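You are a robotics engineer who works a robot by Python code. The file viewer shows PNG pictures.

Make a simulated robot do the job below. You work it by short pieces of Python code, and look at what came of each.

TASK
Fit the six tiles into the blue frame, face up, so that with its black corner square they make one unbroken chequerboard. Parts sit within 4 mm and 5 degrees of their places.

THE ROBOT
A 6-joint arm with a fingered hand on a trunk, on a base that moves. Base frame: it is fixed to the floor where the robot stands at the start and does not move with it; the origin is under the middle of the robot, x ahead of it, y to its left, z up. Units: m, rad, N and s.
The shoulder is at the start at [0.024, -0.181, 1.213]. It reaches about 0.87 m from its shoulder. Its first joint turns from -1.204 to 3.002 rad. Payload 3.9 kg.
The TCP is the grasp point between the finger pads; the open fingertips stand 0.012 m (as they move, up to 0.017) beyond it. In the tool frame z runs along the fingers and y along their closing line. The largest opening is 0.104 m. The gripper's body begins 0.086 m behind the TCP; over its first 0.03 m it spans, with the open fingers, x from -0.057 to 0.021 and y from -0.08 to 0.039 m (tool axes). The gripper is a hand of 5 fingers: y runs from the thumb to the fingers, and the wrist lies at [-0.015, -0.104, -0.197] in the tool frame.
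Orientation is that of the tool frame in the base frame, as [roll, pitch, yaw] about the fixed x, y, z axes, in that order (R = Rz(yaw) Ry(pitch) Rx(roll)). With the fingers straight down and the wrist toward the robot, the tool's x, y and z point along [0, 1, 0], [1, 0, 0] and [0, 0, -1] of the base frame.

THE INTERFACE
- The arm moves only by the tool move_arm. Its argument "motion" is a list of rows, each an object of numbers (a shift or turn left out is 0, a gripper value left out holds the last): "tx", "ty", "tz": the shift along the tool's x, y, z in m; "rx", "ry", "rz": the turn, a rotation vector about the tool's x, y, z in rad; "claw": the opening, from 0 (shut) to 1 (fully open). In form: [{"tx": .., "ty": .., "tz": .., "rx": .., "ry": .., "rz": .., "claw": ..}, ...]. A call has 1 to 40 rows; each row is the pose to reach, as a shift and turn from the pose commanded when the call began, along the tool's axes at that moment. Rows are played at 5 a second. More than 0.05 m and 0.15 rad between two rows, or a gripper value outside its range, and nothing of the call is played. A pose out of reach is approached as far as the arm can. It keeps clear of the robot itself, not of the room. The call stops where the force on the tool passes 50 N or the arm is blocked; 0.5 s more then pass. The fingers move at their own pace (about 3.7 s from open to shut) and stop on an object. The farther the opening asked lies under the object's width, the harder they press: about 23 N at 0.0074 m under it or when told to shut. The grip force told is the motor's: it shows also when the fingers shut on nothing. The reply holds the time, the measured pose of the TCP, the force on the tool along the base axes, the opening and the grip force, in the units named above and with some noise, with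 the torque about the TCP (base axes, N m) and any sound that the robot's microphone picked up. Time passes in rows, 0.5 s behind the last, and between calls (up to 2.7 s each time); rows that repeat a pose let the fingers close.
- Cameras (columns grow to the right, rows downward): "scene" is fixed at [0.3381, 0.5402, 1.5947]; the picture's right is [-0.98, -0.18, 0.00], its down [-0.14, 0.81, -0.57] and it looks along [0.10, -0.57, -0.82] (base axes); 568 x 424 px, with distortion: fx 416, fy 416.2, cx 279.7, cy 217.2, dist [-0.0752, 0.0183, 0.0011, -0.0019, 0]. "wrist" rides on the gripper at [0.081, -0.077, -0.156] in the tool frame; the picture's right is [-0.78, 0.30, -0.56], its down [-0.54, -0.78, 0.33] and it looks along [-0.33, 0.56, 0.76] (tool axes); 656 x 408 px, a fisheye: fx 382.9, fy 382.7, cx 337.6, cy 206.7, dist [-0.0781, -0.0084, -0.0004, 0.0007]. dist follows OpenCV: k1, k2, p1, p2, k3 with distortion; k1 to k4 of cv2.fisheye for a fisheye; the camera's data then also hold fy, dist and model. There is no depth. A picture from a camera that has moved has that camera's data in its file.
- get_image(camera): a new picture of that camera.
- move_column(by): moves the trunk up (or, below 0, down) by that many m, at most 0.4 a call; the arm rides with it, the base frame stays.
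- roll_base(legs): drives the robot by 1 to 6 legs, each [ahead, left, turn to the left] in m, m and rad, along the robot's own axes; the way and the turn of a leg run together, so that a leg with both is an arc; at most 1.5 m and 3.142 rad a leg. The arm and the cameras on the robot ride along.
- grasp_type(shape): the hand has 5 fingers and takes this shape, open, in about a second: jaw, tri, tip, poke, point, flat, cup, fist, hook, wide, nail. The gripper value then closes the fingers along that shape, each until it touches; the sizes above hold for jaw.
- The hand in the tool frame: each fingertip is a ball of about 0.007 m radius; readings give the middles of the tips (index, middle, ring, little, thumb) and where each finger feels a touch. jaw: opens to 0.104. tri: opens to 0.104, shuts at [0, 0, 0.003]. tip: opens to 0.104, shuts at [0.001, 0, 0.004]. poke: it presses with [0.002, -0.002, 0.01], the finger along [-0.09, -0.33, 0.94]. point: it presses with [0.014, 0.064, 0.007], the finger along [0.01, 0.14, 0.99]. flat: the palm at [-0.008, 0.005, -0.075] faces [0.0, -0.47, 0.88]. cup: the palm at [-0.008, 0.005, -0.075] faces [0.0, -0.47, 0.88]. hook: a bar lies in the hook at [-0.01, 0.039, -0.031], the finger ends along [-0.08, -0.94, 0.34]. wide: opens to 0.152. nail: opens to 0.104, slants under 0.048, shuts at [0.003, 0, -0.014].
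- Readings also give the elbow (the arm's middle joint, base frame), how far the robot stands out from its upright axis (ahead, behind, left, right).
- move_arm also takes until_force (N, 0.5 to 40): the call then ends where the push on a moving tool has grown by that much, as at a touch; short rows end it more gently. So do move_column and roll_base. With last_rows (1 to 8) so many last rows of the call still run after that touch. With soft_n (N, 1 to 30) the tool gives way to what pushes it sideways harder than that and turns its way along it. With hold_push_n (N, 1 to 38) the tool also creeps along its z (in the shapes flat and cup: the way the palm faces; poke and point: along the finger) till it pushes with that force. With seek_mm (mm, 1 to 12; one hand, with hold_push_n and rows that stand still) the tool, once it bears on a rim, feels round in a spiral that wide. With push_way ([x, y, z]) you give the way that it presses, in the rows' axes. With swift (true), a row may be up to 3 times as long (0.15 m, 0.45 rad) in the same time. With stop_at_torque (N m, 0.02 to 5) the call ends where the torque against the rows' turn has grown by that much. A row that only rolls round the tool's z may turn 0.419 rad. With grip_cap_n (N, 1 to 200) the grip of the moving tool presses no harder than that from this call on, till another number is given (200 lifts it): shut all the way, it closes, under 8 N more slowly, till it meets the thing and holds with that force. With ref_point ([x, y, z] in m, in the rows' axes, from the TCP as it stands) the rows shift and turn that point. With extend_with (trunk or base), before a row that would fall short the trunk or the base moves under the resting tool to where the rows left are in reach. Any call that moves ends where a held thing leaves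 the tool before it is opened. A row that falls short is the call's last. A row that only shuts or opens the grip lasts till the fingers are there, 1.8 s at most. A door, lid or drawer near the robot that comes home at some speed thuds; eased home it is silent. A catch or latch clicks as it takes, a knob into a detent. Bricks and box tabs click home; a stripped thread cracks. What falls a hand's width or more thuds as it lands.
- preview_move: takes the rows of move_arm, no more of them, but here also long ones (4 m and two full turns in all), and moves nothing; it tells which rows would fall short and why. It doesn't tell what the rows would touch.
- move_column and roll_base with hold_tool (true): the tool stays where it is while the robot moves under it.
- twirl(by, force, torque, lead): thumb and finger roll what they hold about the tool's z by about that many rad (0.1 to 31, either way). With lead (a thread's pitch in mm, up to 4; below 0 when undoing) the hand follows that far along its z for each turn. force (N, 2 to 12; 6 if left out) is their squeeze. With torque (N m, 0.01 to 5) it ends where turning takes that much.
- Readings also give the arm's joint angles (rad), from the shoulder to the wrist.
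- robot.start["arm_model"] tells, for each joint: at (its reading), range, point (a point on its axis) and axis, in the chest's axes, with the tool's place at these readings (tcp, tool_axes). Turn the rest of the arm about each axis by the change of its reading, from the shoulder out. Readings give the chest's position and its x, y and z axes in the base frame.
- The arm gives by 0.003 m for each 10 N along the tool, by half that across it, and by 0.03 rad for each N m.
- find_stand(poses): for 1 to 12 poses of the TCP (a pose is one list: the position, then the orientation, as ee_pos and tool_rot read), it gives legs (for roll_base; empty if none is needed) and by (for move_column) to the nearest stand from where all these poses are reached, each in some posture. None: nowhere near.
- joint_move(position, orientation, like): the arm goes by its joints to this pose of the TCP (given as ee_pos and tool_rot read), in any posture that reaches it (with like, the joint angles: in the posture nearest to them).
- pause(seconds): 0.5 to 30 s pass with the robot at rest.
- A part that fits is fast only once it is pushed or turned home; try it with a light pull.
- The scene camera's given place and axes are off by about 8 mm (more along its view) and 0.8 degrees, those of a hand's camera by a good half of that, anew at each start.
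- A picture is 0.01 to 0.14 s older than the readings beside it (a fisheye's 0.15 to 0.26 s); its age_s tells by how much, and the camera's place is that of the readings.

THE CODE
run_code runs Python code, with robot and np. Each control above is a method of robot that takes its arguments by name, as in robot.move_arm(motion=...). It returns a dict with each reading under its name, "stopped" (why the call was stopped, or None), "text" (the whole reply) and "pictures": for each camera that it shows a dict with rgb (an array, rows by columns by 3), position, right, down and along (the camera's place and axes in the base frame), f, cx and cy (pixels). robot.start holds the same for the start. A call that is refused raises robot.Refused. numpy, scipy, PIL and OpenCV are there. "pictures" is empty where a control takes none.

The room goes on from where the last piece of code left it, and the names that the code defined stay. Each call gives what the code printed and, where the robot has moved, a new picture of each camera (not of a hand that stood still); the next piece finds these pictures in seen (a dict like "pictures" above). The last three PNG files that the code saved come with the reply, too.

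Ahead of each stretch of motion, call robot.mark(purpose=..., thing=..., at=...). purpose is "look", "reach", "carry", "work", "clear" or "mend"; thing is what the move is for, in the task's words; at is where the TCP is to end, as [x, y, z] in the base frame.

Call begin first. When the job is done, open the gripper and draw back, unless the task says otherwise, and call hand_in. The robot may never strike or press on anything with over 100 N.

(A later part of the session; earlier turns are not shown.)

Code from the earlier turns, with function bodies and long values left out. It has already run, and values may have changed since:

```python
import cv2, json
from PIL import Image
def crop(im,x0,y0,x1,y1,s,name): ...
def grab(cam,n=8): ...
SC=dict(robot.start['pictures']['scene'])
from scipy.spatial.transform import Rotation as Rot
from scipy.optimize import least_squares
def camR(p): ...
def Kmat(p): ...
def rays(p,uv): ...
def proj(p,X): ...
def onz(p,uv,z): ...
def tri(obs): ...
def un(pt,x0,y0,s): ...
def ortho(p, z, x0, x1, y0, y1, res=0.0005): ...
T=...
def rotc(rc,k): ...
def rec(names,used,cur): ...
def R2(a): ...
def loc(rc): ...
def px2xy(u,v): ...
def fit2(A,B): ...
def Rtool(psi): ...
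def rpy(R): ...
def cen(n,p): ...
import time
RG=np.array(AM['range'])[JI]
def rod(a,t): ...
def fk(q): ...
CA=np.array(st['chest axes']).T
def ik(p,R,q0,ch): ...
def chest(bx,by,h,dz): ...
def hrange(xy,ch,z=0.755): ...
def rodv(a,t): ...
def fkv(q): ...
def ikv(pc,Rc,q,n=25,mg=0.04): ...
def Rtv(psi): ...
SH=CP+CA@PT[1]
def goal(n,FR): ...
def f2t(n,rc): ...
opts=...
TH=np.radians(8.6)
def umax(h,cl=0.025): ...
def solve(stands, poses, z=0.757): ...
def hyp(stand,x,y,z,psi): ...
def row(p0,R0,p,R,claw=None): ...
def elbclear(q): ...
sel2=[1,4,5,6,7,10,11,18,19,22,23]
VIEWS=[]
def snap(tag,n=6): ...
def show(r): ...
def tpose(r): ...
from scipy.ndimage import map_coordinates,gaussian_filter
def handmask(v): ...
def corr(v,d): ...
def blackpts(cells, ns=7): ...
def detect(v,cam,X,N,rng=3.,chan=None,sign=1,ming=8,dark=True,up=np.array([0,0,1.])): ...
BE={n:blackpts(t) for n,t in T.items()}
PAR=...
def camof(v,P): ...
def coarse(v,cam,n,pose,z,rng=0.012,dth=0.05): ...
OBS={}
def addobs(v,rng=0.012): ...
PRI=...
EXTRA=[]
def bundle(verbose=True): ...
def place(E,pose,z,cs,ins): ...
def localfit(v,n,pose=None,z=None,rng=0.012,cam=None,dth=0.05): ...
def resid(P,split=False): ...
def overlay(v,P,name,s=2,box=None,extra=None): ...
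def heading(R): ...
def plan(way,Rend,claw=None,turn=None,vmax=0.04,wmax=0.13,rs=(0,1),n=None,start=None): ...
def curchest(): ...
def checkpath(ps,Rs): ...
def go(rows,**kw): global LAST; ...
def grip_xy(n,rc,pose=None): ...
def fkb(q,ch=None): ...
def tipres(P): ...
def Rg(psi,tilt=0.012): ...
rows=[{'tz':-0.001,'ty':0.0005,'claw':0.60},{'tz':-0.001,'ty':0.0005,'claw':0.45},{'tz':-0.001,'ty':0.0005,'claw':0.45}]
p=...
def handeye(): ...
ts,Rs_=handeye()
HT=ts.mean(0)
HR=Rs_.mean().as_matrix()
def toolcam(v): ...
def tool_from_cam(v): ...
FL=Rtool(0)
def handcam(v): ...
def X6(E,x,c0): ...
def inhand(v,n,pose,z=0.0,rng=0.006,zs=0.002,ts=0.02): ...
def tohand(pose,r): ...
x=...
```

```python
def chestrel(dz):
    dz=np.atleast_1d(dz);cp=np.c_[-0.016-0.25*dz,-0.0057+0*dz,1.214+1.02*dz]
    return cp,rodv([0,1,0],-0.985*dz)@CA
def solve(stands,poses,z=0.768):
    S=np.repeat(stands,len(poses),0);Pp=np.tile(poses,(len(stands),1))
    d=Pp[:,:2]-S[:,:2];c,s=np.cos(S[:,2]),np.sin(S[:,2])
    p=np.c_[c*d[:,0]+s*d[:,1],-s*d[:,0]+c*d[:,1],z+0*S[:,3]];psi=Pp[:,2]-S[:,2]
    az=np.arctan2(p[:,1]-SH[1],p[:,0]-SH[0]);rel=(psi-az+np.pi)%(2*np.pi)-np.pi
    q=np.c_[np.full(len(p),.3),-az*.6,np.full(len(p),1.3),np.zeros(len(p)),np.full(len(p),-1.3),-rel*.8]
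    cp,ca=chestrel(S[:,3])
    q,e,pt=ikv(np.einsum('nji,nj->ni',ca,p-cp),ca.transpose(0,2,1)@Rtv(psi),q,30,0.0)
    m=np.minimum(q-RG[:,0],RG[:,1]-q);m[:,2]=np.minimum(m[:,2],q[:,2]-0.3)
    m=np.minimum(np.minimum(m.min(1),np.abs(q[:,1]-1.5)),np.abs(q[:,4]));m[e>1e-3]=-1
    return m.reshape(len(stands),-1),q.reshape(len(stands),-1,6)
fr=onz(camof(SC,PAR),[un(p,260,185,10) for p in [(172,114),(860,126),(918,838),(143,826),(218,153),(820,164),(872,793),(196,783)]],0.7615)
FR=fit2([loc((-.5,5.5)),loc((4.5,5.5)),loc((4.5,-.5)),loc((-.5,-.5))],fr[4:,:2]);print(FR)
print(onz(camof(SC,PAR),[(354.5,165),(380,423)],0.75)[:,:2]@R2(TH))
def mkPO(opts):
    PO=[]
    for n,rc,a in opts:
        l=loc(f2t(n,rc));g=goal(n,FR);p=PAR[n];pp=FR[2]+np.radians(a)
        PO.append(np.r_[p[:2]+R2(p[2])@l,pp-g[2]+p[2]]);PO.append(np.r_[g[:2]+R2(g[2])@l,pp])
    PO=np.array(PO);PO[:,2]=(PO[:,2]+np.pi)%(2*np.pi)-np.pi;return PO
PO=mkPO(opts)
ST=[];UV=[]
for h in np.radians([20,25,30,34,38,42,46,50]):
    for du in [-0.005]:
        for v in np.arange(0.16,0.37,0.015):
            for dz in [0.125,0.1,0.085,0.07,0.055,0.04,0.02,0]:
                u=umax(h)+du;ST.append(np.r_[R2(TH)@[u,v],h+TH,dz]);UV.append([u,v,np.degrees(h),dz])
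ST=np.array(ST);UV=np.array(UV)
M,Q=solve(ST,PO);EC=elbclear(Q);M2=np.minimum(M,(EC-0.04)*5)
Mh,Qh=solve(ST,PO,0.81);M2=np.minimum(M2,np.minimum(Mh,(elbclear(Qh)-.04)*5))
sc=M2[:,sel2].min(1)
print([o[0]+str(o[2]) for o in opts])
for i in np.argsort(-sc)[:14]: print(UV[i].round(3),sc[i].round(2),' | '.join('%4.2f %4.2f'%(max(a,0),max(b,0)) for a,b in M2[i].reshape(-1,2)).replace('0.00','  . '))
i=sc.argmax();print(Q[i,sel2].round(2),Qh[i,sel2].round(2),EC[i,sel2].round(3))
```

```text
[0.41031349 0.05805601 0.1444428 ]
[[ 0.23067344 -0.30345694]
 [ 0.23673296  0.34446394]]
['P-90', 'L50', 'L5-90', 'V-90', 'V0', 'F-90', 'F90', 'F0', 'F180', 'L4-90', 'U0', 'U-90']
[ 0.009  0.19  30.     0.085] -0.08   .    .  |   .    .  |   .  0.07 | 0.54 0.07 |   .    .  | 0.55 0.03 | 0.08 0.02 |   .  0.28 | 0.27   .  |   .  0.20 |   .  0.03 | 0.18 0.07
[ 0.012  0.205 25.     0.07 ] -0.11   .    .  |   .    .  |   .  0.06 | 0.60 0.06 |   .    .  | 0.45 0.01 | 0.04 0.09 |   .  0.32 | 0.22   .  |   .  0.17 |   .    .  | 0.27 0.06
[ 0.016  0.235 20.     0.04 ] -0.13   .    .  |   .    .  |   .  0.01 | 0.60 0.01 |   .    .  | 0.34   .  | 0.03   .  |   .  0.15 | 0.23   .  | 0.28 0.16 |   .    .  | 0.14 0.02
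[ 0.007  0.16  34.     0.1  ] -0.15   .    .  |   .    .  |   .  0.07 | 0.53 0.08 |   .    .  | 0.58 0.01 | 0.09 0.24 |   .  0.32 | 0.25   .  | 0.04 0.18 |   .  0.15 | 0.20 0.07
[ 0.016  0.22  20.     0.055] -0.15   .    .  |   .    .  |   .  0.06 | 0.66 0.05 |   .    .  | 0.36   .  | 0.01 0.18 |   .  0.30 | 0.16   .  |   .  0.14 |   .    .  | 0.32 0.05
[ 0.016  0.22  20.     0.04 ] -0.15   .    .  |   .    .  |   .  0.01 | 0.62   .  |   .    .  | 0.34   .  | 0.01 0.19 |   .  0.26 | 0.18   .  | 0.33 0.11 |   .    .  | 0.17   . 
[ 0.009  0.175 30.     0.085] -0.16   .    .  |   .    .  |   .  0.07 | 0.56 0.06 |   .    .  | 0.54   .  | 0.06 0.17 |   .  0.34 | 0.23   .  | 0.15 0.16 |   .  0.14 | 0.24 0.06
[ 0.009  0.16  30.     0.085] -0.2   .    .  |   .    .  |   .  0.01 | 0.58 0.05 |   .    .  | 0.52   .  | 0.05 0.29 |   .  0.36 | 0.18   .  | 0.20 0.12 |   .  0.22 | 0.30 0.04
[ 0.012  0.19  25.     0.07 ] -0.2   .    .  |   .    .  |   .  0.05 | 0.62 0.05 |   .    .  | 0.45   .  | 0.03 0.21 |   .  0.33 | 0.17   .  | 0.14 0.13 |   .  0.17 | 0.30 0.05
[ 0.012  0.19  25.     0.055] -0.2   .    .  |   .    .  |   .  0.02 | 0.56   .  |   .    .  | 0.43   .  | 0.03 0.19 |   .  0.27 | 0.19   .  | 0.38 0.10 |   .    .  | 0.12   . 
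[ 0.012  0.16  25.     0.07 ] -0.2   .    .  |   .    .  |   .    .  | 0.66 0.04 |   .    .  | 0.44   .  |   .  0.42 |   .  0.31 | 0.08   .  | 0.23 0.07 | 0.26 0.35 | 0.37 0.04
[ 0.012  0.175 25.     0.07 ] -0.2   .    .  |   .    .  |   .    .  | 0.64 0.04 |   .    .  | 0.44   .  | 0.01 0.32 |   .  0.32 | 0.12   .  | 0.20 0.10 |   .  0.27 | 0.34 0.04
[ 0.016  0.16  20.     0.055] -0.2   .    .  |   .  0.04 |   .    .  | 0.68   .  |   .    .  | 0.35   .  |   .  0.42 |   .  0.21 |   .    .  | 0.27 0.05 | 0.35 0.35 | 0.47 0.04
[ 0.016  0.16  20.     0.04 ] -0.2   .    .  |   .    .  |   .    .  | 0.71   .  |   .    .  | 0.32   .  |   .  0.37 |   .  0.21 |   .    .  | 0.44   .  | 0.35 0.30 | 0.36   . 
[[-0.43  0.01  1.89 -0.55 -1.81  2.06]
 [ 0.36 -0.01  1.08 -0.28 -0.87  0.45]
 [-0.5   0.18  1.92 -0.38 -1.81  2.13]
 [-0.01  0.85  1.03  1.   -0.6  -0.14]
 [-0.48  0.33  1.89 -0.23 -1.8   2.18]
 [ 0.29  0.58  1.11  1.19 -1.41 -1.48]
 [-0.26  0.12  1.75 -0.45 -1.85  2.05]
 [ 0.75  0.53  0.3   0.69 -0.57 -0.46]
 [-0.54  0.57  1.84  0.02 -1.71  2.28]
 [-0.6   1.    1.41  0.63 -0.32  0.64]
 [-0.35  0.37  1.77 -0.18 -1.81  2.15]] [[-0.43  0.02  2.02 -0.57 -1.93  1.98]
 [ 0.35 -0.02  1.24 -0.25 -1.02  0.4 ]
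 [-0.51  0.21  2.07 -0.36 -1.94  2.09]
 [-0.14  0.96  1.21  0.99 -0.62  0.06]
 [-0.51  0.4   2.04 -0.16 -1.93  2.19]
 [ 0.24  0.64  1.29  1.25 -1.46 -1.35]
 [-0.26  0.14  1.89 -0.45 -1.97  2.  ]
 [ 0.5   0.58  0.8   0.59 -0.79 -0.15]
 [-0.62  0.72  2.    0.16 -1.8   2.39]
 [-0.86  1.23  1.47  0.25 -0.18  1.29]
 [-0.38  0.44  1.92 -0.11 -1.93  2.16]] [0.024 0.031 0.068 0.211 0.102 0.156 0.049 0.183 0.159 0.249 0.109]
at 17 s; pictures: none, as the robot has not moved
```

```python
opts=[('P',(3.2,.5),-90),('L5',(4,3.2),0),('L5',(2.95,2),-90),('V',(2,3),-90),('V',(3,4),0),('F',(1,.5),-90),('F',(1,.5),90),('L5',(4,3.5),-90),('L4',(1,5),-90),('U',(0,3),0),('U',(.4,3),-90)]
PO=mkPO(opts)
ST=[];UV=[]
for h in np.radians(np.arange(10,56,5)):
    for du in [-0.003,-0.04]:
        for v in np.arange(0.0,0.41,0.025):
            for dz in [0.125,0.1,0.075,0.05,0.025,0,-.05]:
                u=umax(h)+du;ST.append(np.r_[R2(TH)@[u,v],h+TH,dz]);UV.append([u,v,np.degrees(h),dz])
ST=np.array(ST);UV=np.array(UV)
def margins(ST,PO):
    out=[]
    for z in (0.768,0.80):
        M,Q=solve(ST,PO,z);out.append(np.minimum(M,(elbclear(Q)-0.035)*5))
    return np.minimum(*out)
t=time.time();M2=margins(ST,PO);print(time.time()-t)
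def best(idx,k=3):
    sc=M2[:,idx].min(1);print([opts[i//2][0]+str(opts[i//2][2])+('put' if i%2 else 'get') for i in idx])
    for i in np.argsort(-sc)[:k]: print('   ',UV[i].round(3),M2[i,idx].round(2))
best([1]);best([1,2]);best([1,4,5]);best([1,14,15]);best([2,3]);best([1,4,5,6,7]);best([1,4,5,6,7,10,11]);best([3,6,7]);best([16,17,18,19]);best([16,17,20,21]);best([6,7,10,11,16,17,20,21]);best([6,7,10,11,16,17,18,19]);best([3,6,7,12,13,16,17,18,19])
```

```text
15.545170545578003
['P-90put']
    [-0.023  0.4   25.     0.125] [0.46]
    [ 0.018  0.4   20.     0.125] [0.45]
    [ 0.024  0.4   15.     0.125] [0.44]
['P-90put', 'L50get']
    [ 0.009  0.25  45.     0.075] [0.14 0.28]
    [ 0.008  0.225 55.     0.1  ] [0.14 0.28]
    [ 0.011  0.3   30.     0.025] [0.13 0.3 ]
['P-90put', 'L5-90get', 'L5-90put']
    [-0.026  0.375 30.     0.125] [0.42 0.32 0.32]
    [-0.023  0.4   25.     0.1  ] [0.43 0.31 0.32]
    [-0.028  0.325 35.     0.125] [0.34 0.3  0.3 ]
['P-90put', 'L5-90get', 'L5-90put']
    [-0.013  0.4   15.     0.075] [0.3  0.34 0.31]
    [-0.013  0.375 15.     0.075] [0.25 0.31 0.4 ]
    [ 0.018  0.375 20.     0.125] [0.4  0.25 0.29]
['L50get', 'L50put']
    [ 0.008  0.    55.     0.025] [ 0.45 -0.14]
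    [ 0.008  0.    50.     0.025] [ 0.04 -0.18]
    [-0.029  0.35  55.     0.1  ] [-1. -1.]
['P-90put', 'L5-90get', 'L5-90put', 'V-90get', 'V-90put']
    [ 0.009  0.225 45.     0.125] [0.18 0.25 0.26 0.27 0.21]
    [ 0.009  0.225 40.     0.125] [0.18 0.16 0.25 0.34 0.31]
    [ 0.009  0.25  40.     0.1  ] [0.15 0.23 0.24 0.37 0.16]
['P-90put', 'L5-90get', 'L5-90put', 'V-90get', 'V-90put', 'F-90get', 'F-90put']
    [ 0.009  0.225 45.     0.125] [0.18 0.25 0.26 0.27 0.21 0.54 0.17]
    [ 0.009  0.225 40.     0.125] [0.18 0.16 0.25 0.34 0.31 0.66 0.16]
    [ 0.009  0.25  40.     0.1  ] [0.15 0.23 0.24 0.37 0.16 0.53 0.14]
['L50put', 'V-90get', 'V-90put']
    [-0.028  0.125 35.     0.125] [0.15 0.4  0.15]
    [ 0.014  0.175 25.     0.125] [0.12 0.37 0.12]
    [-0.026  0.15  30.     0.1  ] [0.12 0.46 0.12]
['L4-90get', 'L4-90put', 'U0get', 'U0put']
    [ 0.009  0.1   45.     0.125] [0.33 0.19 0.4  0.19]
    [ 0.008  0.075 50.     0.125] [0.45 0.16 0.33 0.16]
    [ 0.009  0.125 40.     0.1  ] [0.44 0.16 0.38 0.15]
['L4-90get', 'L4-90put', 'U-90get', 'U-90put']
    [ 0.009  0.175 35.     0.1  ] [0.15 0.25 0.13 0.12]
    [ 0.028  0.225 10.     0.025] [0.18 0.1  0.58 0.09]
    [ 0.009  0.15  35.     0.1  ] [0.23 0.19 0.23 0.09]
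['V-90get', 'V-90put', 'F-90get', 'F-90put', 'L4-90get', 'L4-90put', 'U-90get', 'U-90put']
    [ 0.009  0.175 35.     0.1  ] [0.49 0.12 0.66 0.06 0.15 0.25 0.13 0.12]
    [ 0.011  0.2   30.     0.075] [0.51 0.09 0.56 0.03 0.29 0.24 0.1  0.09]
    [ 0.024  0.275 15.     0.025] [0.6  0.07 0.27 0.03 0.15 0.23 0.29 0.07]
['V-90get', 'V-90put', 'F-90get', 'F-90put', 'L4-90get', 'L4-90put', 'U0get', 'U0put']
    [ 0.009  0.125 45.     0.125] [0.3  0.13 0.72 0.05 0.31 0.25 0.2  0.11]
    [ 0.009  0.1   45.     0.125] [0.36 0.1  0.67 0.03 0.33 0.19 0.4  0.19]
    [ 0.009  0.15  40.     0.1  ] [0.36 0.09 0.72 0.02 0.42 0.24 0.25 0.04]
['L50put', 'V-90get', 'V-90put', 'F90get', 'F90put', 'L4-90get', 'L4-90put', 'U0get', 'U0put']
    [ 0.009  0.075 45.     0.125] [0.06 0.4  0.08 0.14 0.34 0.32 0.14 0.4  0.27]
    [ 0.009  0.1   35.     0.1  ] [0.1  0.58 0.05 0.07 0.48 0.27 0.1  0.49 0.38]
    [ 0.011  0.125 30.     0.075] [0.06 0.63 0.04 0.04 0.43 0.4  0.06 0.51 0.37]
at 17 s; pictures: none, as the robot has not moved
```

```python
robot.mark(purpose='carry',thing='P-shaped tile',at=[float(PO[1,0]),float(PO[1,1]),0.772])
LAST=r=robot.move_column(by=0.215);print(r['text']);p=snap('P5')
x=inhand(p,'P',x[:3],x[3])
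```

```text
time: 20.2
ee_pos: [0.8735, -0.0098, 0.9806]
tool_rot: [3.133, -0.003, 1.532]
contact_force: [0.1, 0.2, -1.1]
torque: [0.04, -0.02, -0.01]
finger_gap: 0.0543
grasp_force: 8.1
shape: tri
fingertips: [[0.0085, 0.0337, 0.0038], [-0.009, 0.034, 0.0047], [-0.0257, -0.0045, -0.0656], [-0.0367, -0.0054, -0.0712], [0.0, -0.0359, 0.0032]]
touch: [[0.0091, 0.0292, 0.0038], [-0.0096, 0.0295, 0.0036], -, -, [0.0003, -0.03, 0.0031]]
joint angles: [0.632, 0.869, 0.0, 0.761, 0.323, -1.025, 0.583]
elbow: [0.4568, -0.0832, 1.1752]
trunk travel left (down, up): [-0.434, 0.023]
robot x, y, heading: [0.0019, 0.0022, 1.036]
stands out: [0.479, 0.312, 0.284, 0.824]
chest position: [-0.0097, -0.0278, 1.3299]
chest axes: [[0.5082, 0.8613, -0.003], [-0.8612, 0.5082, 0.0048], [0.0056, 0.0001, 1.0]]
P5 in hand [ 0.015   0.0356 -0.0076  0.0003  0.0296  0.0081] +- [0.0002 0.0002 0.0025 0.0004 0.007  0.0086] 47 0.19
at 20 s; pictures: scene, wrist
```

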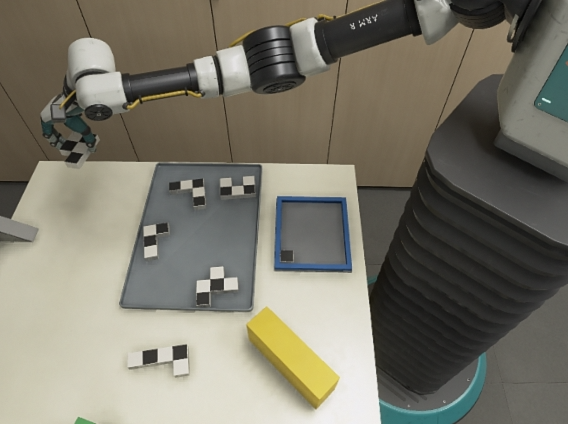

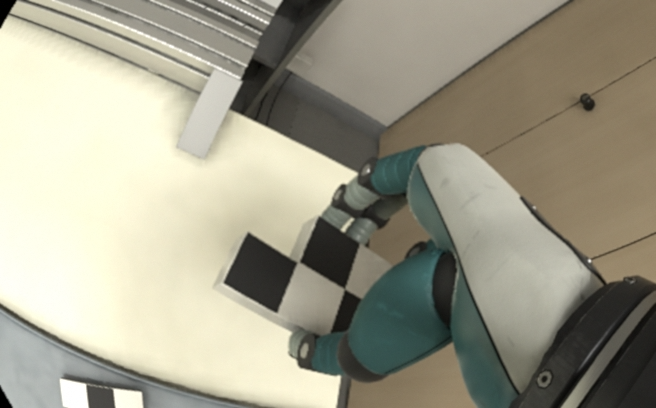

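```python
def chestrel(dz):
    dz=np.atleast_1d(dz);k=[-.1,0,.115,.14]
    cp=np.c_[np.interp(dz,k,[.008,-.0155,-.0317,-.034]),-0.0055+0*dz,1.214+1.01*dz]
    return cp,rodv([0,1,0],np.interp(dz,k,[.0985,0,-.0496,-.0526]))@CA
ST=[];UV=[]
for h in np.radians(np.arange(20,56,2.5)):
    for du in [-0.003,-0.02,-0.04]:
        for v in np.arange(0.0,0.36,0.0125):
            u=umax(h)+du;ST.append(np.r_[R2(TH)@[u,v],h+TH,.115]);UV.append([u,v,np.degrees(h),.115])
ST=np.array(ST);UV=np.array(UV);M2=margins(ST,PO)
best([1,2]);best([1,4,5]);best([1,4,5,6,7,10,11],6);best([1,4,5,6,7,10,11,16,17,20,21],6);best([3,6,7]);best([16,17,18,19]);best([16,17,20,21]);best([3,6,7,12,13,16,17,18,19])
def prevhyp(stand,poses):
    bx,by,bh=LAST['robot x, y, heading'];p0,R0=tpose(LAST);rows=[]
    for x_,y_,z_,ps_ in poses:
        d=R2(bh-stand[2])@(np.array([x_,y_])-stand[:2])+[bx,by];rows.append(row(p0,R0,np.r_[d,z_],Rg(ps_-stand[2]+bh)))
    return robot.preview_move(motion=rows)['text'].split('\nfingertips')[0]
def mkstand(u,v,h): return np.r_[R2(TH)@[u,v],np.radians(h)+TH,.115]
for s in [(0.009,0.2375,40),(0.009,0.25,40)]:
    for i in [1,4,5,6,7,10,11,16,17,20,21]:
        print(s,i,prevhyp(mkstand(*s),[(0.6,0.1,0.85,0),(*PO[i,:2],0.80,PO[i,2]),(*PO[i,:2],0.766,PO[i,2])])[:130])
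```

```text
['P-90put', 'L50get']
    [ 0.008  0.225 55.     0.115] [0.18 0.19]
    [ 0.008  0.213 55.     0.115] [0.21 0.17]
    [ 0.008  0.238 55.     0.115] [0.14 0.18]
['P-90put', 'L5-90get', 'L5-90put']
    [-0.026  0.35  30.     0.115] [0.36 0.29 0.34]
    [-0.028  0.312 35.     0.115] [0.31 0.31 0.29]
    [-0.027  0.338 32.5    0.115] [0.35 0.31 0.29]
['P-90put', 'L5-90get', 'L5-90put', 'V-90get', 'V-90put', 'F-90get', 'F-90put']
    [ 0.009  0.25  40.     0.115] [0.2  0.23 0.28 0.28 0.22 0.55 0.18]
    [ 0.009  0.25  37.5    0.115] [0.19 0.18 0.29 0.25 0.3  0.61 0.17]
    [ 0.009  0.238 42.5    0.115] [0.19 0.26 0.26 0.29 0.2  0.5  0.17]
    [-0.008  0.225 45.     0.115] [0.16 0.3  0.27 0.29 0.17 0.49 0.16]
    [ 0.009  0.225 45.     0.115] [0.17 0.28 0.25 0.19 0.17 0.45 0.16]
    [ 0.009  0.238 40.     0.115] [0.18 0.21 0.27 0.35 0.27 0.57 0.15]
['P-90put', 'L5-90get', 'L5-90put', 'V-90get', 'V-90put', 'F-90get', 'F-90put', 'L4-90get', 'L4-90put', 'U-90get', 'U-90put']
    [ 0.009  0.175 35.     0.115] [-0.04  0.02  0.16  0.47  0.17  0.65  0.1   0.09  0.29  0.13  0.16]
    [-0.008  0.138 40.     0.115] [-0.05  0.08  0.1   0.42  0.11  0.68  0.05  0.06  0.24  0.09  0.11]
    [ 0.009  0.162 35.     0.115] [-0.09  0.01  0.12  0.48  0.15  0.63  0.06  0.17  0.26  0.18  0.15]
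    [ 0.009  0.15  37.5    0.115] [-0.1   0.02  0.11  0.43  0.14  0.66  0.06  0.31  0.25  0.09  0.13]
    [-0.008  0.125 40.     0.115] [-0.1   0.08  0.09  0.43  0.1   0.66  0.05  0.13  0.2   0.18  0.1 ]
    [-0.008  0.112 42.5    0.115] [-0.11  0.09  0.07  0.38  0.08  0.69  0.02  0.29  0.19  0.15  0.08]
['L50put', 'V-90get', 'V-90put']
    [-0.025  0.162 27.5    0.115] [0.18 0.29 0.18]
    [-0.026  0.15  30.     0.115] [0.17 0.43 0.16]
    [-0.001  0.188 22.5    0.115] [0.16 0.3  0.15]
['L4-90get', 'L4-90put', 'U0get', 'U0put']
    [ 0.009  0.138 37.5    0.115] [0.33 0.22 0.23 0.23]
    [ 0.009  0.125 40.     0.115] [0.42 0.2  0.41 0.2 ]
    [-0.008  0.112 42.5    0.115] [0.29 0.19 0.32 0.21]
['L4-90get', 'L4-90put', 'U-90get', 'U-90put']
    [ 0.009  0.162 35.     0.115] [0.17 0.26 0.18 0.15]
    [ 0.009  0.15  35.     0.115] [0.21 0.23 0.23 0.13]
    [ 0.009  0.138 35.     0.115] [0.23 0.2  0.27 0.12]
['L50put', 'V-90get', 'V-90put', 'F90get', 'F90put', 'L4-90get', 'L4-90put', 'U0get', 'U0put']
    [ 0.009  0.1   37.5    0.115] [0.1  0.5  0.09 0.1  0.46 0.35 0.14 0.46 0.35]
    [ 0.009  0.112 35.     0.115] [0.11 0.53 0.09 0.08 0.51 0.26 0.16 0.45 0.37]
    [ 0.009  0.088 40.     0.115] [0.1  0.47 0.08 0.11 0.42 0.43 0.13 0.4  0.33]
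(0.009, 0.2375, 40) 1 every row is in reach
(0.009, 0.2375, 40) 4 every row is in reach
(0.009, 0.2375, 40) 5 every row is in reach
(0.009, 0.2375, 40) 6 every row is in reach
(0.009, 0.2375, 40) 7 every row is in reach
(0.009, 0.2375, 40) 10 every row is in reach
(0.009, 0.2375, 40) 11 every row is in reach
(0.009, 0.2375, 40) 16 every row is in reach
(0.009, 0.2375, 40) 17 every row is in reach
(0.009, 0.2375, 40) 20 would fall short: row 2, 3 (row 2: joint 1, 6 at its end (1 is at the shoulder); short by 0.104 m and 0.122 rad; another posture o
(0.009, 0.2375, 40) 21 every row is in reach
(0.009, 0.25, 40) 1 every row is in reach
(0.009, 0.25, 40) 4 every row is in reach
(0.009, 0.25, 40) 5 every row is in reach
(0.009, 0.25, 40) 6 every row is in reach
(0.009, 0.25, 40) 7 every row is in reach
(0.009, 0.25, 40) 10 every row is in reach
(0.009, 0.25, 40) 11 every row is in reach
(0.009, 0.25, 40) 16 would fall short: row 3 (row 3: the arm is stretched; short by 0.007 m and 0.0 rad; the last pose is in reach with the trunk moved
(0.009, 0.25, 40) 17 every row is in reach
(0.009, 0.25, 40) 20 would fall short: row 2, 3 (row 2: joint 1 at its end (1 is at the shoulder); short by 0.14 m and 0.157 rad; another posture of th
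(0.009, 0.25, 40) 21 every row is in reach
at 20 s; pictures: scene, wrist
```

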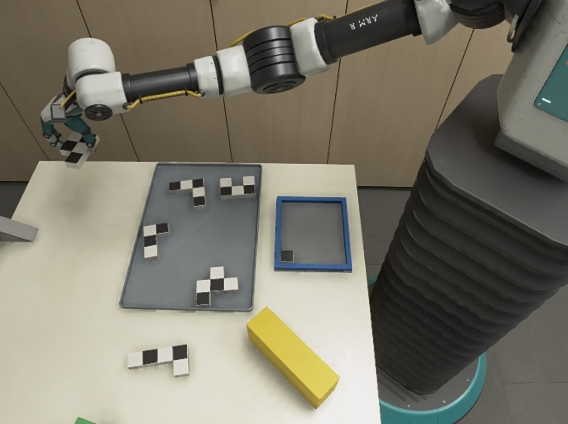

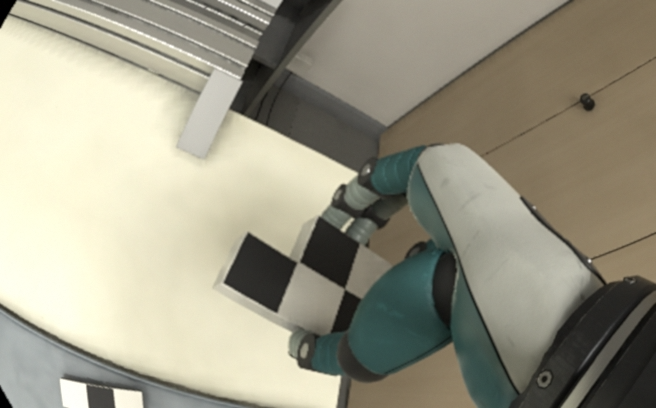

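```python
def legto(s):
    bx,by,bh=LAST['robot x, y, heading'];th=s[2]-bh;d=R2(-(bh+th/2))@(s[:2]-[bx,by])/np.sinc(th/2/np.pi);return [float(d[0]),float(d[1]),float(th)]
SB=mkstand(0.007,0.238,40);print(SB,legto(SB))
LAST=r=robot.roll_base(legs=[legto(SB)]);print(r['text']);p=snap('P6')
x=inhand(p,'P',x[:3],x[3]);print(np.array(r['robot x, y, heading'][:2])@R2(TH))
```

```text
[-0.02866812  0.23637077  0.84823002  0.115     ] [0.17167381189888498, 0.16267332185926026, -0.1877699835307559]
time: 22.5
ee_pos: [0.8228, 0.0614, 0.9822]
tool_rot: [3.133, 0.001, 1.344]
contact_force: [0.6, -1.0, -0.8]
torque: [0.05, 0.02, 0.02]
finger_gap: 0.0543
grasp_force: 7.9
shape: tri
fingertips: [[0.0085, 0.0337, 0.0038], [-0.009, 0.034, 0.0047], [-0.0257, -0.0045, -0.0656], [-0.0367, -0.0054, -0.0712], [0.0, -0.0359, 0.0032]]
touch: [[0.0089, 0.029, 0.0034], [-0.0089, 0.0287, 0.0039], -, -, [-0.0006, -0.0301, 0.0036]]
joint angles: [0.635, 0.867, 0.0, 0.761, 0.318, -1.028, 0.581]
elbow: [0.3991, 0.0686, 1.1763]
trunk travel left (down, up): [-0.433, 0.024]
robot x, y, heading: [-0.0335, 0.2383, 0.846]
stands out: [0.48, 0.313, 0.289, 0.823]
chest position: [-0.0484, 0.2094, 1.3299]
chest axes: [[0.6602, 0.7511, -0.0036], [-0.7511, 0.6602, 0.0038], [0.0053, 0.0002, 1.0]]
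P6 in hand [ 0.0149  0.0357 -0.0067  0.0005  0.0326  0.0089] +- [0.0002 0.0002 0.0024 0.0004 0.0068 0.0083] 48 0.19
[0.00251093 0.24063008]
at 22 s; pictures: scene, wrist
```

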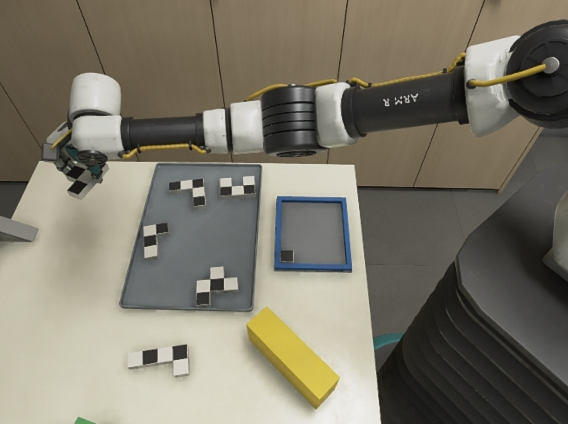

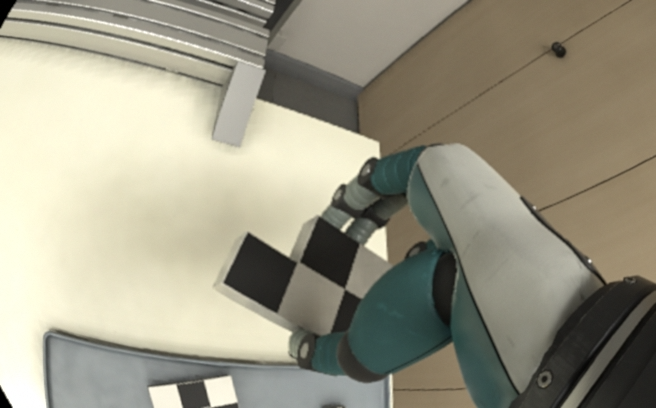

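```python
def simcam(tp,tR):
    w=dict(VIEWS[-1]);w['position']=tp+tR@HT;w['right'],w['down'],w['along']=(tR@HR).T;return corr(w,PAR['he'])
def rectpts(FR,e,z):
    c=np.array([[.015+e,.015+e],[.015+e,-.165-e],[-.135-e,-.165-e],[-.135-e,.015+e]]);s=np.linspace(0,1,40)[:,None]
    xy=np.concatenate([c[i]*(1-s)+c[(i+1)%4]*s for i in range(4)])@R2(FR[2]).T+FR[:2];return np.c_[xy,np.full(len(xy),z)]
ims=[]
for tp,ps_ in [((0.318,0.03,0.795),-81.7),((0.39,0.05,0.83),-75)]:
    im=p['rgb'].astype(np.uint8).copy();c=simcam(np.array(tp),Rg(np.radians(ps_)))
    for e in (.001,.013):
        for u in proj(c,rectpts(FR,e,.761)): cv2.circle(im,(int(u[0]),int(u[1])),1,(0,0,255),-1)
    ims.append(im)
Image.fromarray(np.vstack(ims)).save('a.png')
```

```text
at 22 s; pictures: a.png
```

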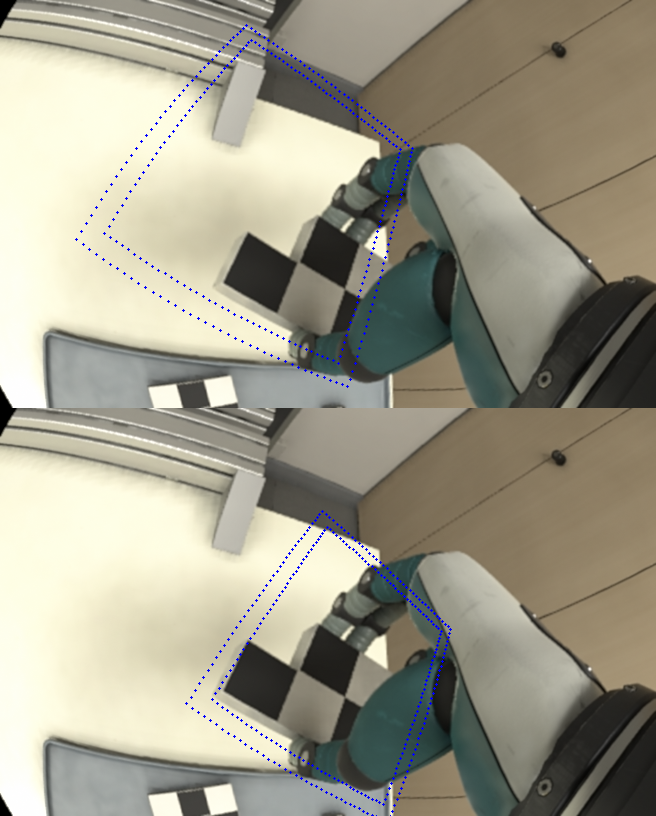

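```python
def handfor(G,x,ztop,k=1.0):
    # tool pose that puts the tile (in-hand state x) level at pose G with its top at ztop
    Rt=Rot.from_rotvec([x[4]*k,x[5]*k,0]).as_matrix();h=G[2]-x[2]
    Rh=rod([0,0,1],h)@Rt.T;c=np.r_[G[:2]-R2(h)@x[:2],ztop]
    return c-Rh@[0,0,x[3]],Rh@FL
TB=np.array([0.012,-0.002])  # tilt seen on a tile known to be level
def unb(x): y=x.copy();y[4:]-=TB;return y
tp,tR=handfor(goal('P',FR),unb(x),0.797);print(tp,rpy(tR))
rows,ps,Rs=plan([[0.55,0.04,0.85],[0.38,0.03,0.812],tp],tR,vmax=0.045);checkpath(ps,Rs);print(len(rows))
if go(rows): p=snap('P7');crop(p['rgb'],0,0,656,408,2,'a.png');x=inhand(p,'P',x[:3],x[3])
```

```text
[0.3176716  0.0290485  0.79646351] [3.13072162 0.02059679 0.15103193]
q min [-0.67  0.34  0.79 -0.15 -1.84  0.63  0.  ] max [ 0.584  0.965  2.028  0.347 -1.032  2.406  0.   ] end [-0.67  0.34  2.03 -0.15 -1.84  2.41  0.  ]
17
{'stopped': None, 'time': 27.0, 'ee_pos': [0.3176, 0.0284, 0.7955], 'tool_rot': [3.136, 0.019, 0.153], 'contact_force': [-0.4, 0.0, -1.2], 'finger_gap': 0.0544, 'grasp_force': 8.1, 'joint angles': [-0.672, 0.325, 0.0, 2.028, -0.164, -1.841, 2.396]}
tips [[0.0078, 0.0339, 0.0039], [-0.0087, 0.0345, 0.0038], [0.0, -0.0359, 0.0032]] {'touch': [[0.0075, 0.0291, 0.0043], [-0.0081, 0.029, 0.0025], None, None, [-0.0006, -0.0317, 0.0032]], "joints allow a turn about the tool's z of": [0.349, -1.396]}
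P7 in hand [ 0.0153  0.0355 -0.0068 -0.0009 -0.0327  0.0096] +- [0.0002 0.0002 0.0027 0.0004 0.0086 0.01  ] 47 0.21
at 27 s; pictures: scene, wrist, a.png
```

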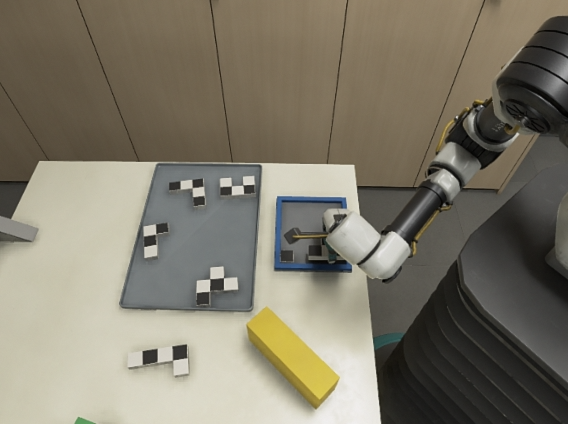

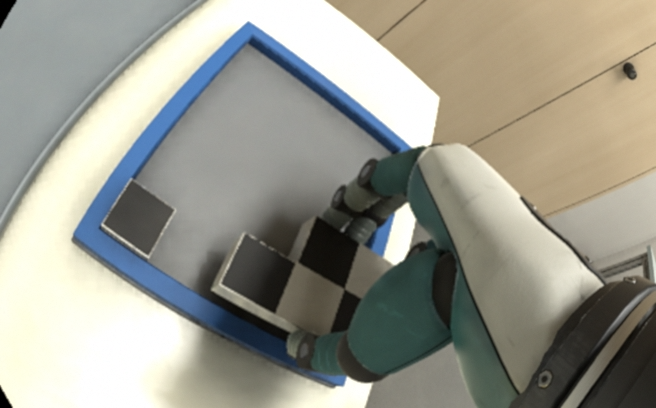

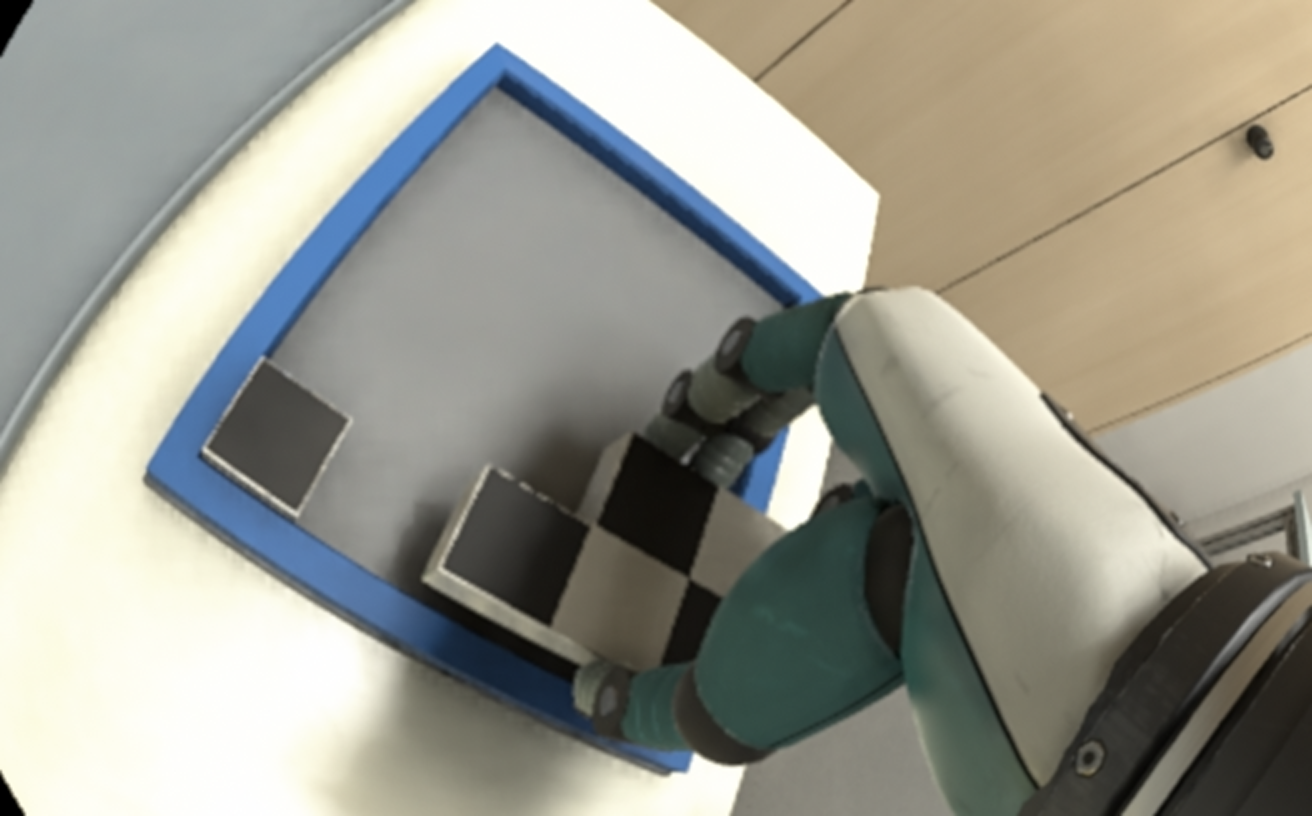

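```python
crop(p['rgb'],60,150,260,330,6,'a.png');crop(p['rgb'],190,10,430,170,5,'b.png');crop((np.clip(p['rgb']/255,0,1)**.7*255),260,190,420,400,5,'c.png')
```

```text
at 27 s; pictures: a.png, b.png, c.png
```

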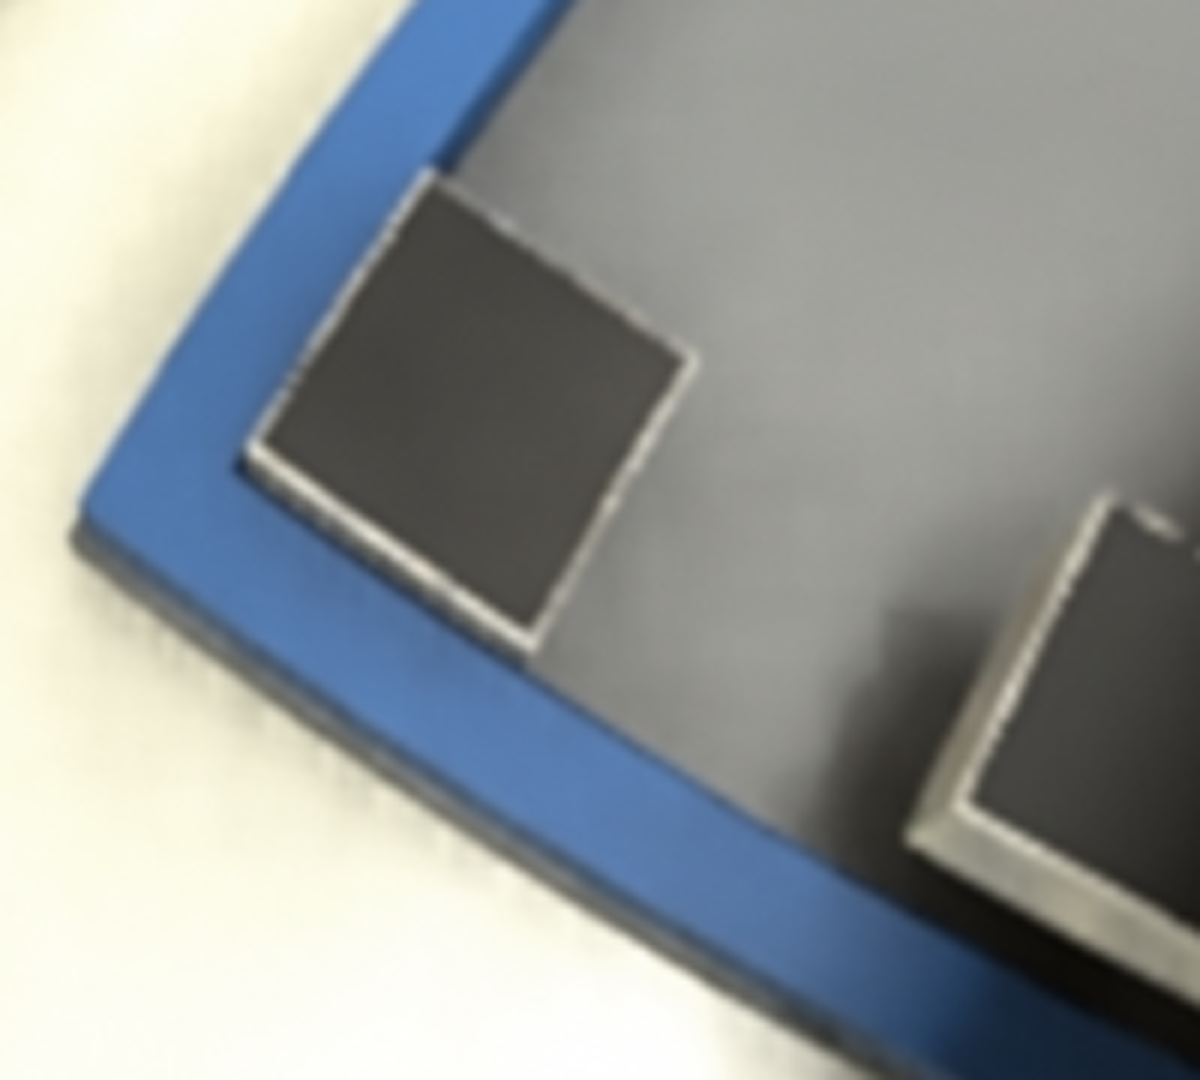

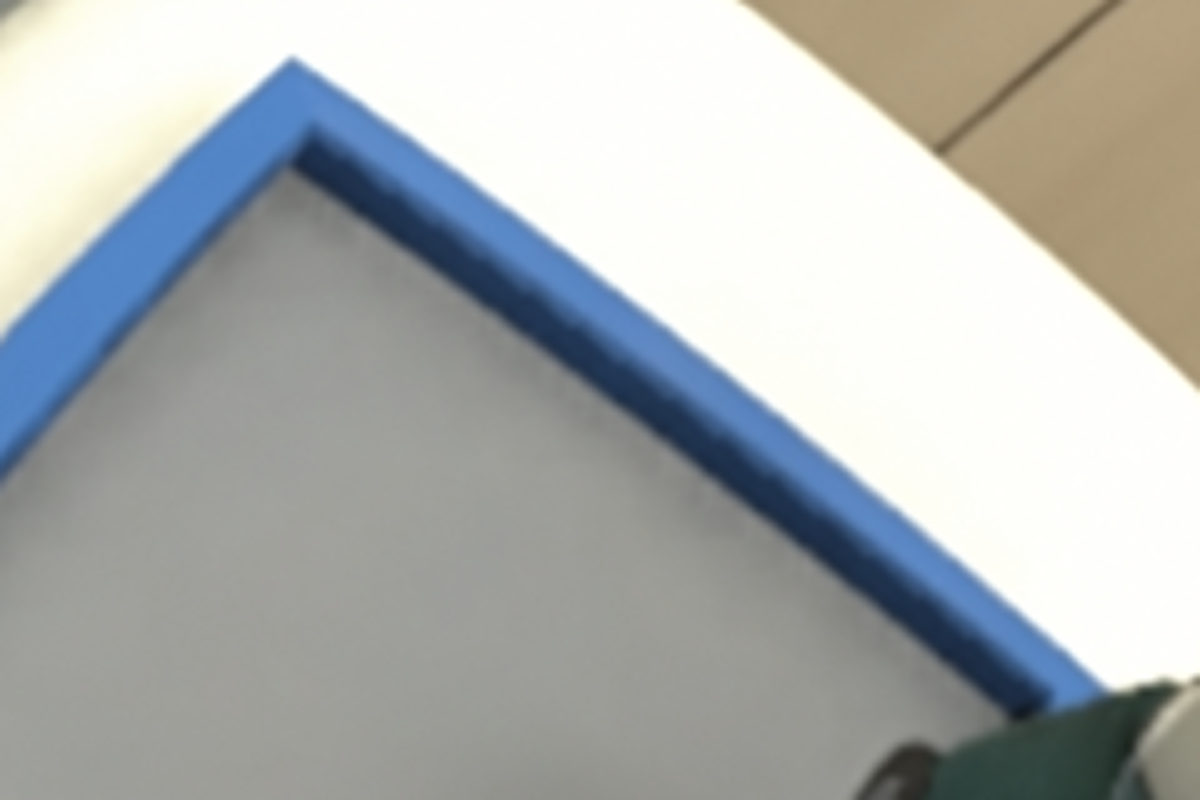

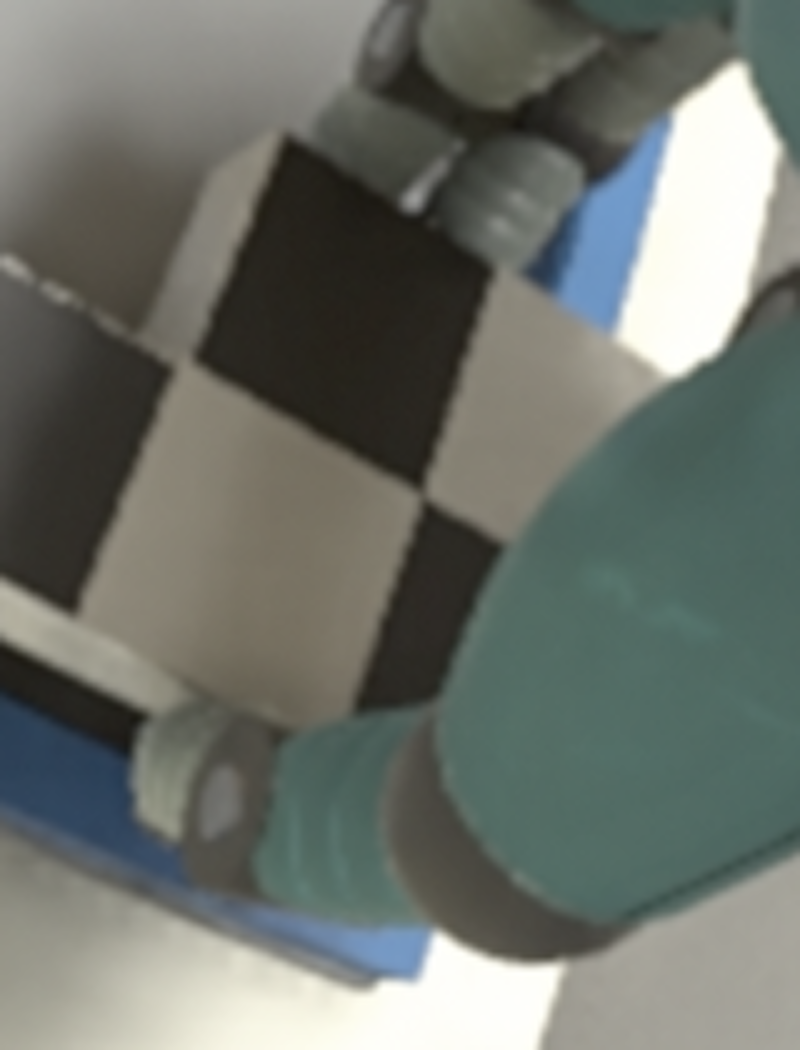

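```python
PAR['FR']=FR.copy();PAR['fd']=np.array([.001,.012,.7615,.7535]);PRI['fd']=(PAR['fd'].copy(),np.array([.002,.002,.003,.003]));PRI['cs']=(.03,.00003)
def frameE():
    out=[]
    for n,half,L in [((1,0),.075,.09),((-1,0),.075,.09),((0,1),.09,.075),((0,-1),.09,.075)]:
        for ty in range(4):  # 0 inner top,1 outer top,2 inner bottom,3 outer bottom
            ext=0.009 if ty in(1,3) else -0.003
            for s in np.arange(-L-ext,L+ext+1e-6,0.003):
                out.append([-.06+n[0]*half-n[1]*s,-.075+n[1]*half+n[0]*s,n[0],n[1],ty])
    return np.array(out)
FE=frameE()
def fplace(E,P):
    e,w,zt,zf=P['fd'];ty=E[:,4].astype(int);F=P['FR']
    xy=(E[:,:2]+E[:,2:4]*np.array([e,e+w,e,e+w])[ty][:,None])@R2(F[2]).T+F[:2]
    return np.c_[xy,np.array([zt,zt,zf,.7502])[ty]],np.c_[E[:,2:4]@R2(F[2]).T,np.zeros(len(E))]
def cellpolys(cells,pose,z,grow=0.0):
    return [np.c_[(loc(rc)+np.array([[1,1],[1,-1],[-1,-1],[-1,1]])*(.015+grow))@R2(pose[2]).T+pose[:2],np.full(4,z)] for rc in cells]
def occl(v,cam,polys,h=0.014,dil=3):
    m=np.zeros(v['rgb'].shape[:2],np.uint8)
    for X in polys: cv2.fillConvexPoly(m,cv2.convexHull(proj(cam,np.r_[X,X-[0,0,h]]).round().astype(np.int32)),1)
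    return cv2.dilate(m,np.ones((2*dil+1,2*dil+1),np.uint8))
def heldmask(v,n,x):
    Rt=Rot.from_rotvec([x[4],x[5],0]).as_matrix();c=np.array([0,0,x[3]])
    return occl(v,handcam(v),[(X-c)@Rt.T+c for X in cellpolys(T[n],x[:3],x[3])])
def fdetect(v,cam,rng,mask):
    X,N=fplace(FE,PAR);ty=FE[:,4];view=cam['position']-X;out=(view*N).sum(1)/view[:,2]
    Bc=gaussian_filter(v['rgb'][...,2],.5);BR=gaussian_filter(v['rgb'][...,2]-v['rgb'][...,0],.5);res=[]
    w=dict(v);w['m']=mask;w['g']=gaussian_filter(v['rgb'].mean(2),0.5);lim=.2 if v['model']=='fisheye' else .5
    for sel,ch,sg,b in [((ty==1)&(out<0),None,1,1),((ty==0)&(out<-lim),Bc,1,.3),((ty==2)&(out<-.05),None,-1,-.5),((ty==0)&(out>0.02),BR,1,0),((ty==1)&(out>lim),Bc,-1,-.2),((ty==3)&(out>0.05),None,1,1)]:
        if not sel.any(): continue
        d,nn,ok=detect(w,cam,X[sel],N[sel],rng,ch,sg,7,False);res.append((FE[sel][ok],d[ok],nn[ok],np.full(ok.sum(),b)))
    return [np.concatenate(a) for a in zip(*res)]
def fres(cam,o,P,fish=1): return ((proj(cam,fplace(o[0],P)[0])-o[1])*o[2]).sum(1)+o[3]*P['bias'][fish]
FOBS={}
def framereg(v,mask,store=True,rngs=(8,5,3,2)):
    base=camof(v,PAR);dd=np.zeros(6);fish=int(v['model']=='fisheye')
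    for rg in rngs:
        o=fdetect(v,corr(base,dd),rg,mask)
        s=least_squares(lambda d:np.r_[fres(corr(base,d),o,PAR,fish),d/np.r_[[.005]*3,[.004]*3]],dd,loss='soft_l1',f_scale=.5,x_scale='jac');dd=s.x
    if store: FOBS[v['tag']]=(v,o)
    return corr(base,dd),dd,o
def fresall(P): return {(k,'frame'):fres(camof(v,P),o,P,int(v['model']=='fisheye'))*.6 for k,(v,o) in FOBS.items()}
EXTRA[:]=[tipres,fresall]
KP=lambda:cellpolys([(0,0)],PAR['FR'],.7675)
PAR['vP7']=np.zeros(6);cam=camof(p,PAR)
m=handmask(p)|heldmask(p,'P',x)
c,dd,o=framereg(p,m|occl(p,cam,KP(),.006,5));c,dd,o=framereg(p,m|occl(p,c,KP(),.006));print(dd,len(o[0]))
framereg(SC,occl(SC,camof(SC,PAR),KP(),.006,2),rngs=(2,1.5))
PAR['K']=PAR['FR'].copy();OBS['P7','K']=localfit(p,'K',rng=.004,cam=c)
bundle(False)
c,dd,o=framereg(p,m|occl(p,camof(p,PAR),KP(),.006),rngs=(2,2));bundle()
r_=fres(camof(p,PAR),o,PAR)
for n in [(1,0),(-1,0),(0,1),(0,-1)]:
    print(n,[(ty,int(s.sum()),r_[s].mean().round(2),r_[s].std().round(2)) for ty in range(4) for s in [(o[0][:,2]==n[0])&(o[0][:,3]==n[1])&(o[0][:,4]==ty)] if s.any()])
p['objs']=['K'];overlay(p,PAR,'a.png',3,(50,0,450,408),fplace(o[0],PAR)[0])
```

```text
[-0.01134789  0.00672011  0.0075397   0.02642228  0.02895891  0.01688113] 363
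he [ 0.0028 -0.0032 -0.0025 -0.006  -0.0012  0.0061] +- [0.0007 0.0007 0.0005 0.0017 0.0017 0.0016]
scene [-0.006  -0.0035  0.0067  0.0085  0.0043  0.0062] +- [0.0028 0.0023 0.002  0.0022 0.0028 0.0015]
cs [0.03] +- [0.]
ins [ 0.001  -0.0001] +- [0.0001 0.0001]
bias [-0.1773 -0.5219] +- [0.0336 0.0704]
ztab [0.7645] +- [0.0004]
ztray [0.768] +- [0.0006]
zfr [0.7762] +- [0.0009]
K [0.4114 0.0612 0.1499] +- [0.0006 0.0007 0.0078]
V [ 0.71   -0.0428  0.3319] +- [0.0006 0.0007 0.005 ]
U [ 0.5947 -0.105   0.2662] +- [0.0006 0.0007 0.0047]
L4 [0.7236 0.0986 0.3874] +- [0.0007 0.0006 0.0101]
F [0.5711 0.1915 0.2643] +- [0.0006 0.0005 0.0029]
L5 [0.661  0.3689 0.3408] +- [0.0008 0.0006 0.0028]
P [ 0.8901  0.0264 -0.038 ] +- [0.0006 0.0007 0.0026]
vstart [ 0.0005 -0.0005  0.0002 -0.      0.0007  0.0009] +- [0.0007 0.0007 0.0007 0.0013 0.0014 0.0014]
vturn [-0.0001  0.0002 -0.0007  0.0002 -0.0006 -0.0003] +- [0.0006 0.0006 0.0005 0.0012 0.0013 0.0011]
vlow [-0.0005 -0.0001  0.0015 -0.0011 -0.0011 -0.0001] +- [0.0005 0.0006 0.0005 0.0013 0.0013 0.0012]
vP1 [-0.0003  0.0009  0.     -0.0011 -0.0001 -0.0002] +- [0.0005 0.0005 0.0006 0.0014 0.0014 0.0014]
vP2 [ 0.0002 -0.0004 -0.0002  0.      0.0004 -0.0004] +- [0.0005 0.0005 0.0005 0.0014 0.0014 0.0014]
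FR [0.411  0.0601 0.1479] +- [0.0006 0.0008 0.002 ]
fd [0.0006 0.0124 0.7664 0.7563] +- [0.0002 0.0001 0.0005 0.0005]
vP7 [ 0.0002 -0.0002 -0.0009  0.0017  0.0007  0.0003] +- [0.0007 0.0007 0.0007 0.0013 0.0013 0.0013]
{('scene', 'V'): (84, 0.22), ('scene', 'U'): (56, 0.3), ('scene', 'L4'): (56, 0.14), ('scene', 'F'): (56, 0.29), ('scene', 'L5'): (56, 0.13), ('scene', 'P'): (83, 0.13), ('scene', 'K'): (28, 0.32), ('start', 'U'): (56, 0.16), ('start', 'V'): (43, 0.16), ('turn', 'F'): (56, 0.19), ('turn', 'L5'): (56, 0.17), ('turn', 'L4'): (22, 0.23), ('low', 'F'): (56, 0.19), ('low', 'L5'): (56, 0.17), ('P1', 'P'): (70, 0.17), ('P2', 'P'): (59, 0.2), ('P7', 'K'): (28, 0.15), ('P1', 'tips'): (6, 0.24), ('P7', 'frame'): (354, 0.17), ('scene', 'frame'): (499, 0.13)}
(1, 0) [(1, 67, np.float64(0.03), np.float64(0.12)), (2, 47, np.float64(0.02), np.float64(0.1))]
(-1, 0) [(0, 1, np.float64(1.53), np.float64(0.0))]
(0, 1) [(0, 28, np.float64(0.16), np.float64(0.2)), (3, 56, np.float64(-0.07), np.float64(0.33))]
(0, -1) [(0, 49, np.float64(-0.35), np.float64(0.27)), (1, 57, np.float64(0.33), np.float64(0.07)), (2, 49, np.float64(-0.03), np.float64(0.07))]
at 27 s; pictures: a.png
```

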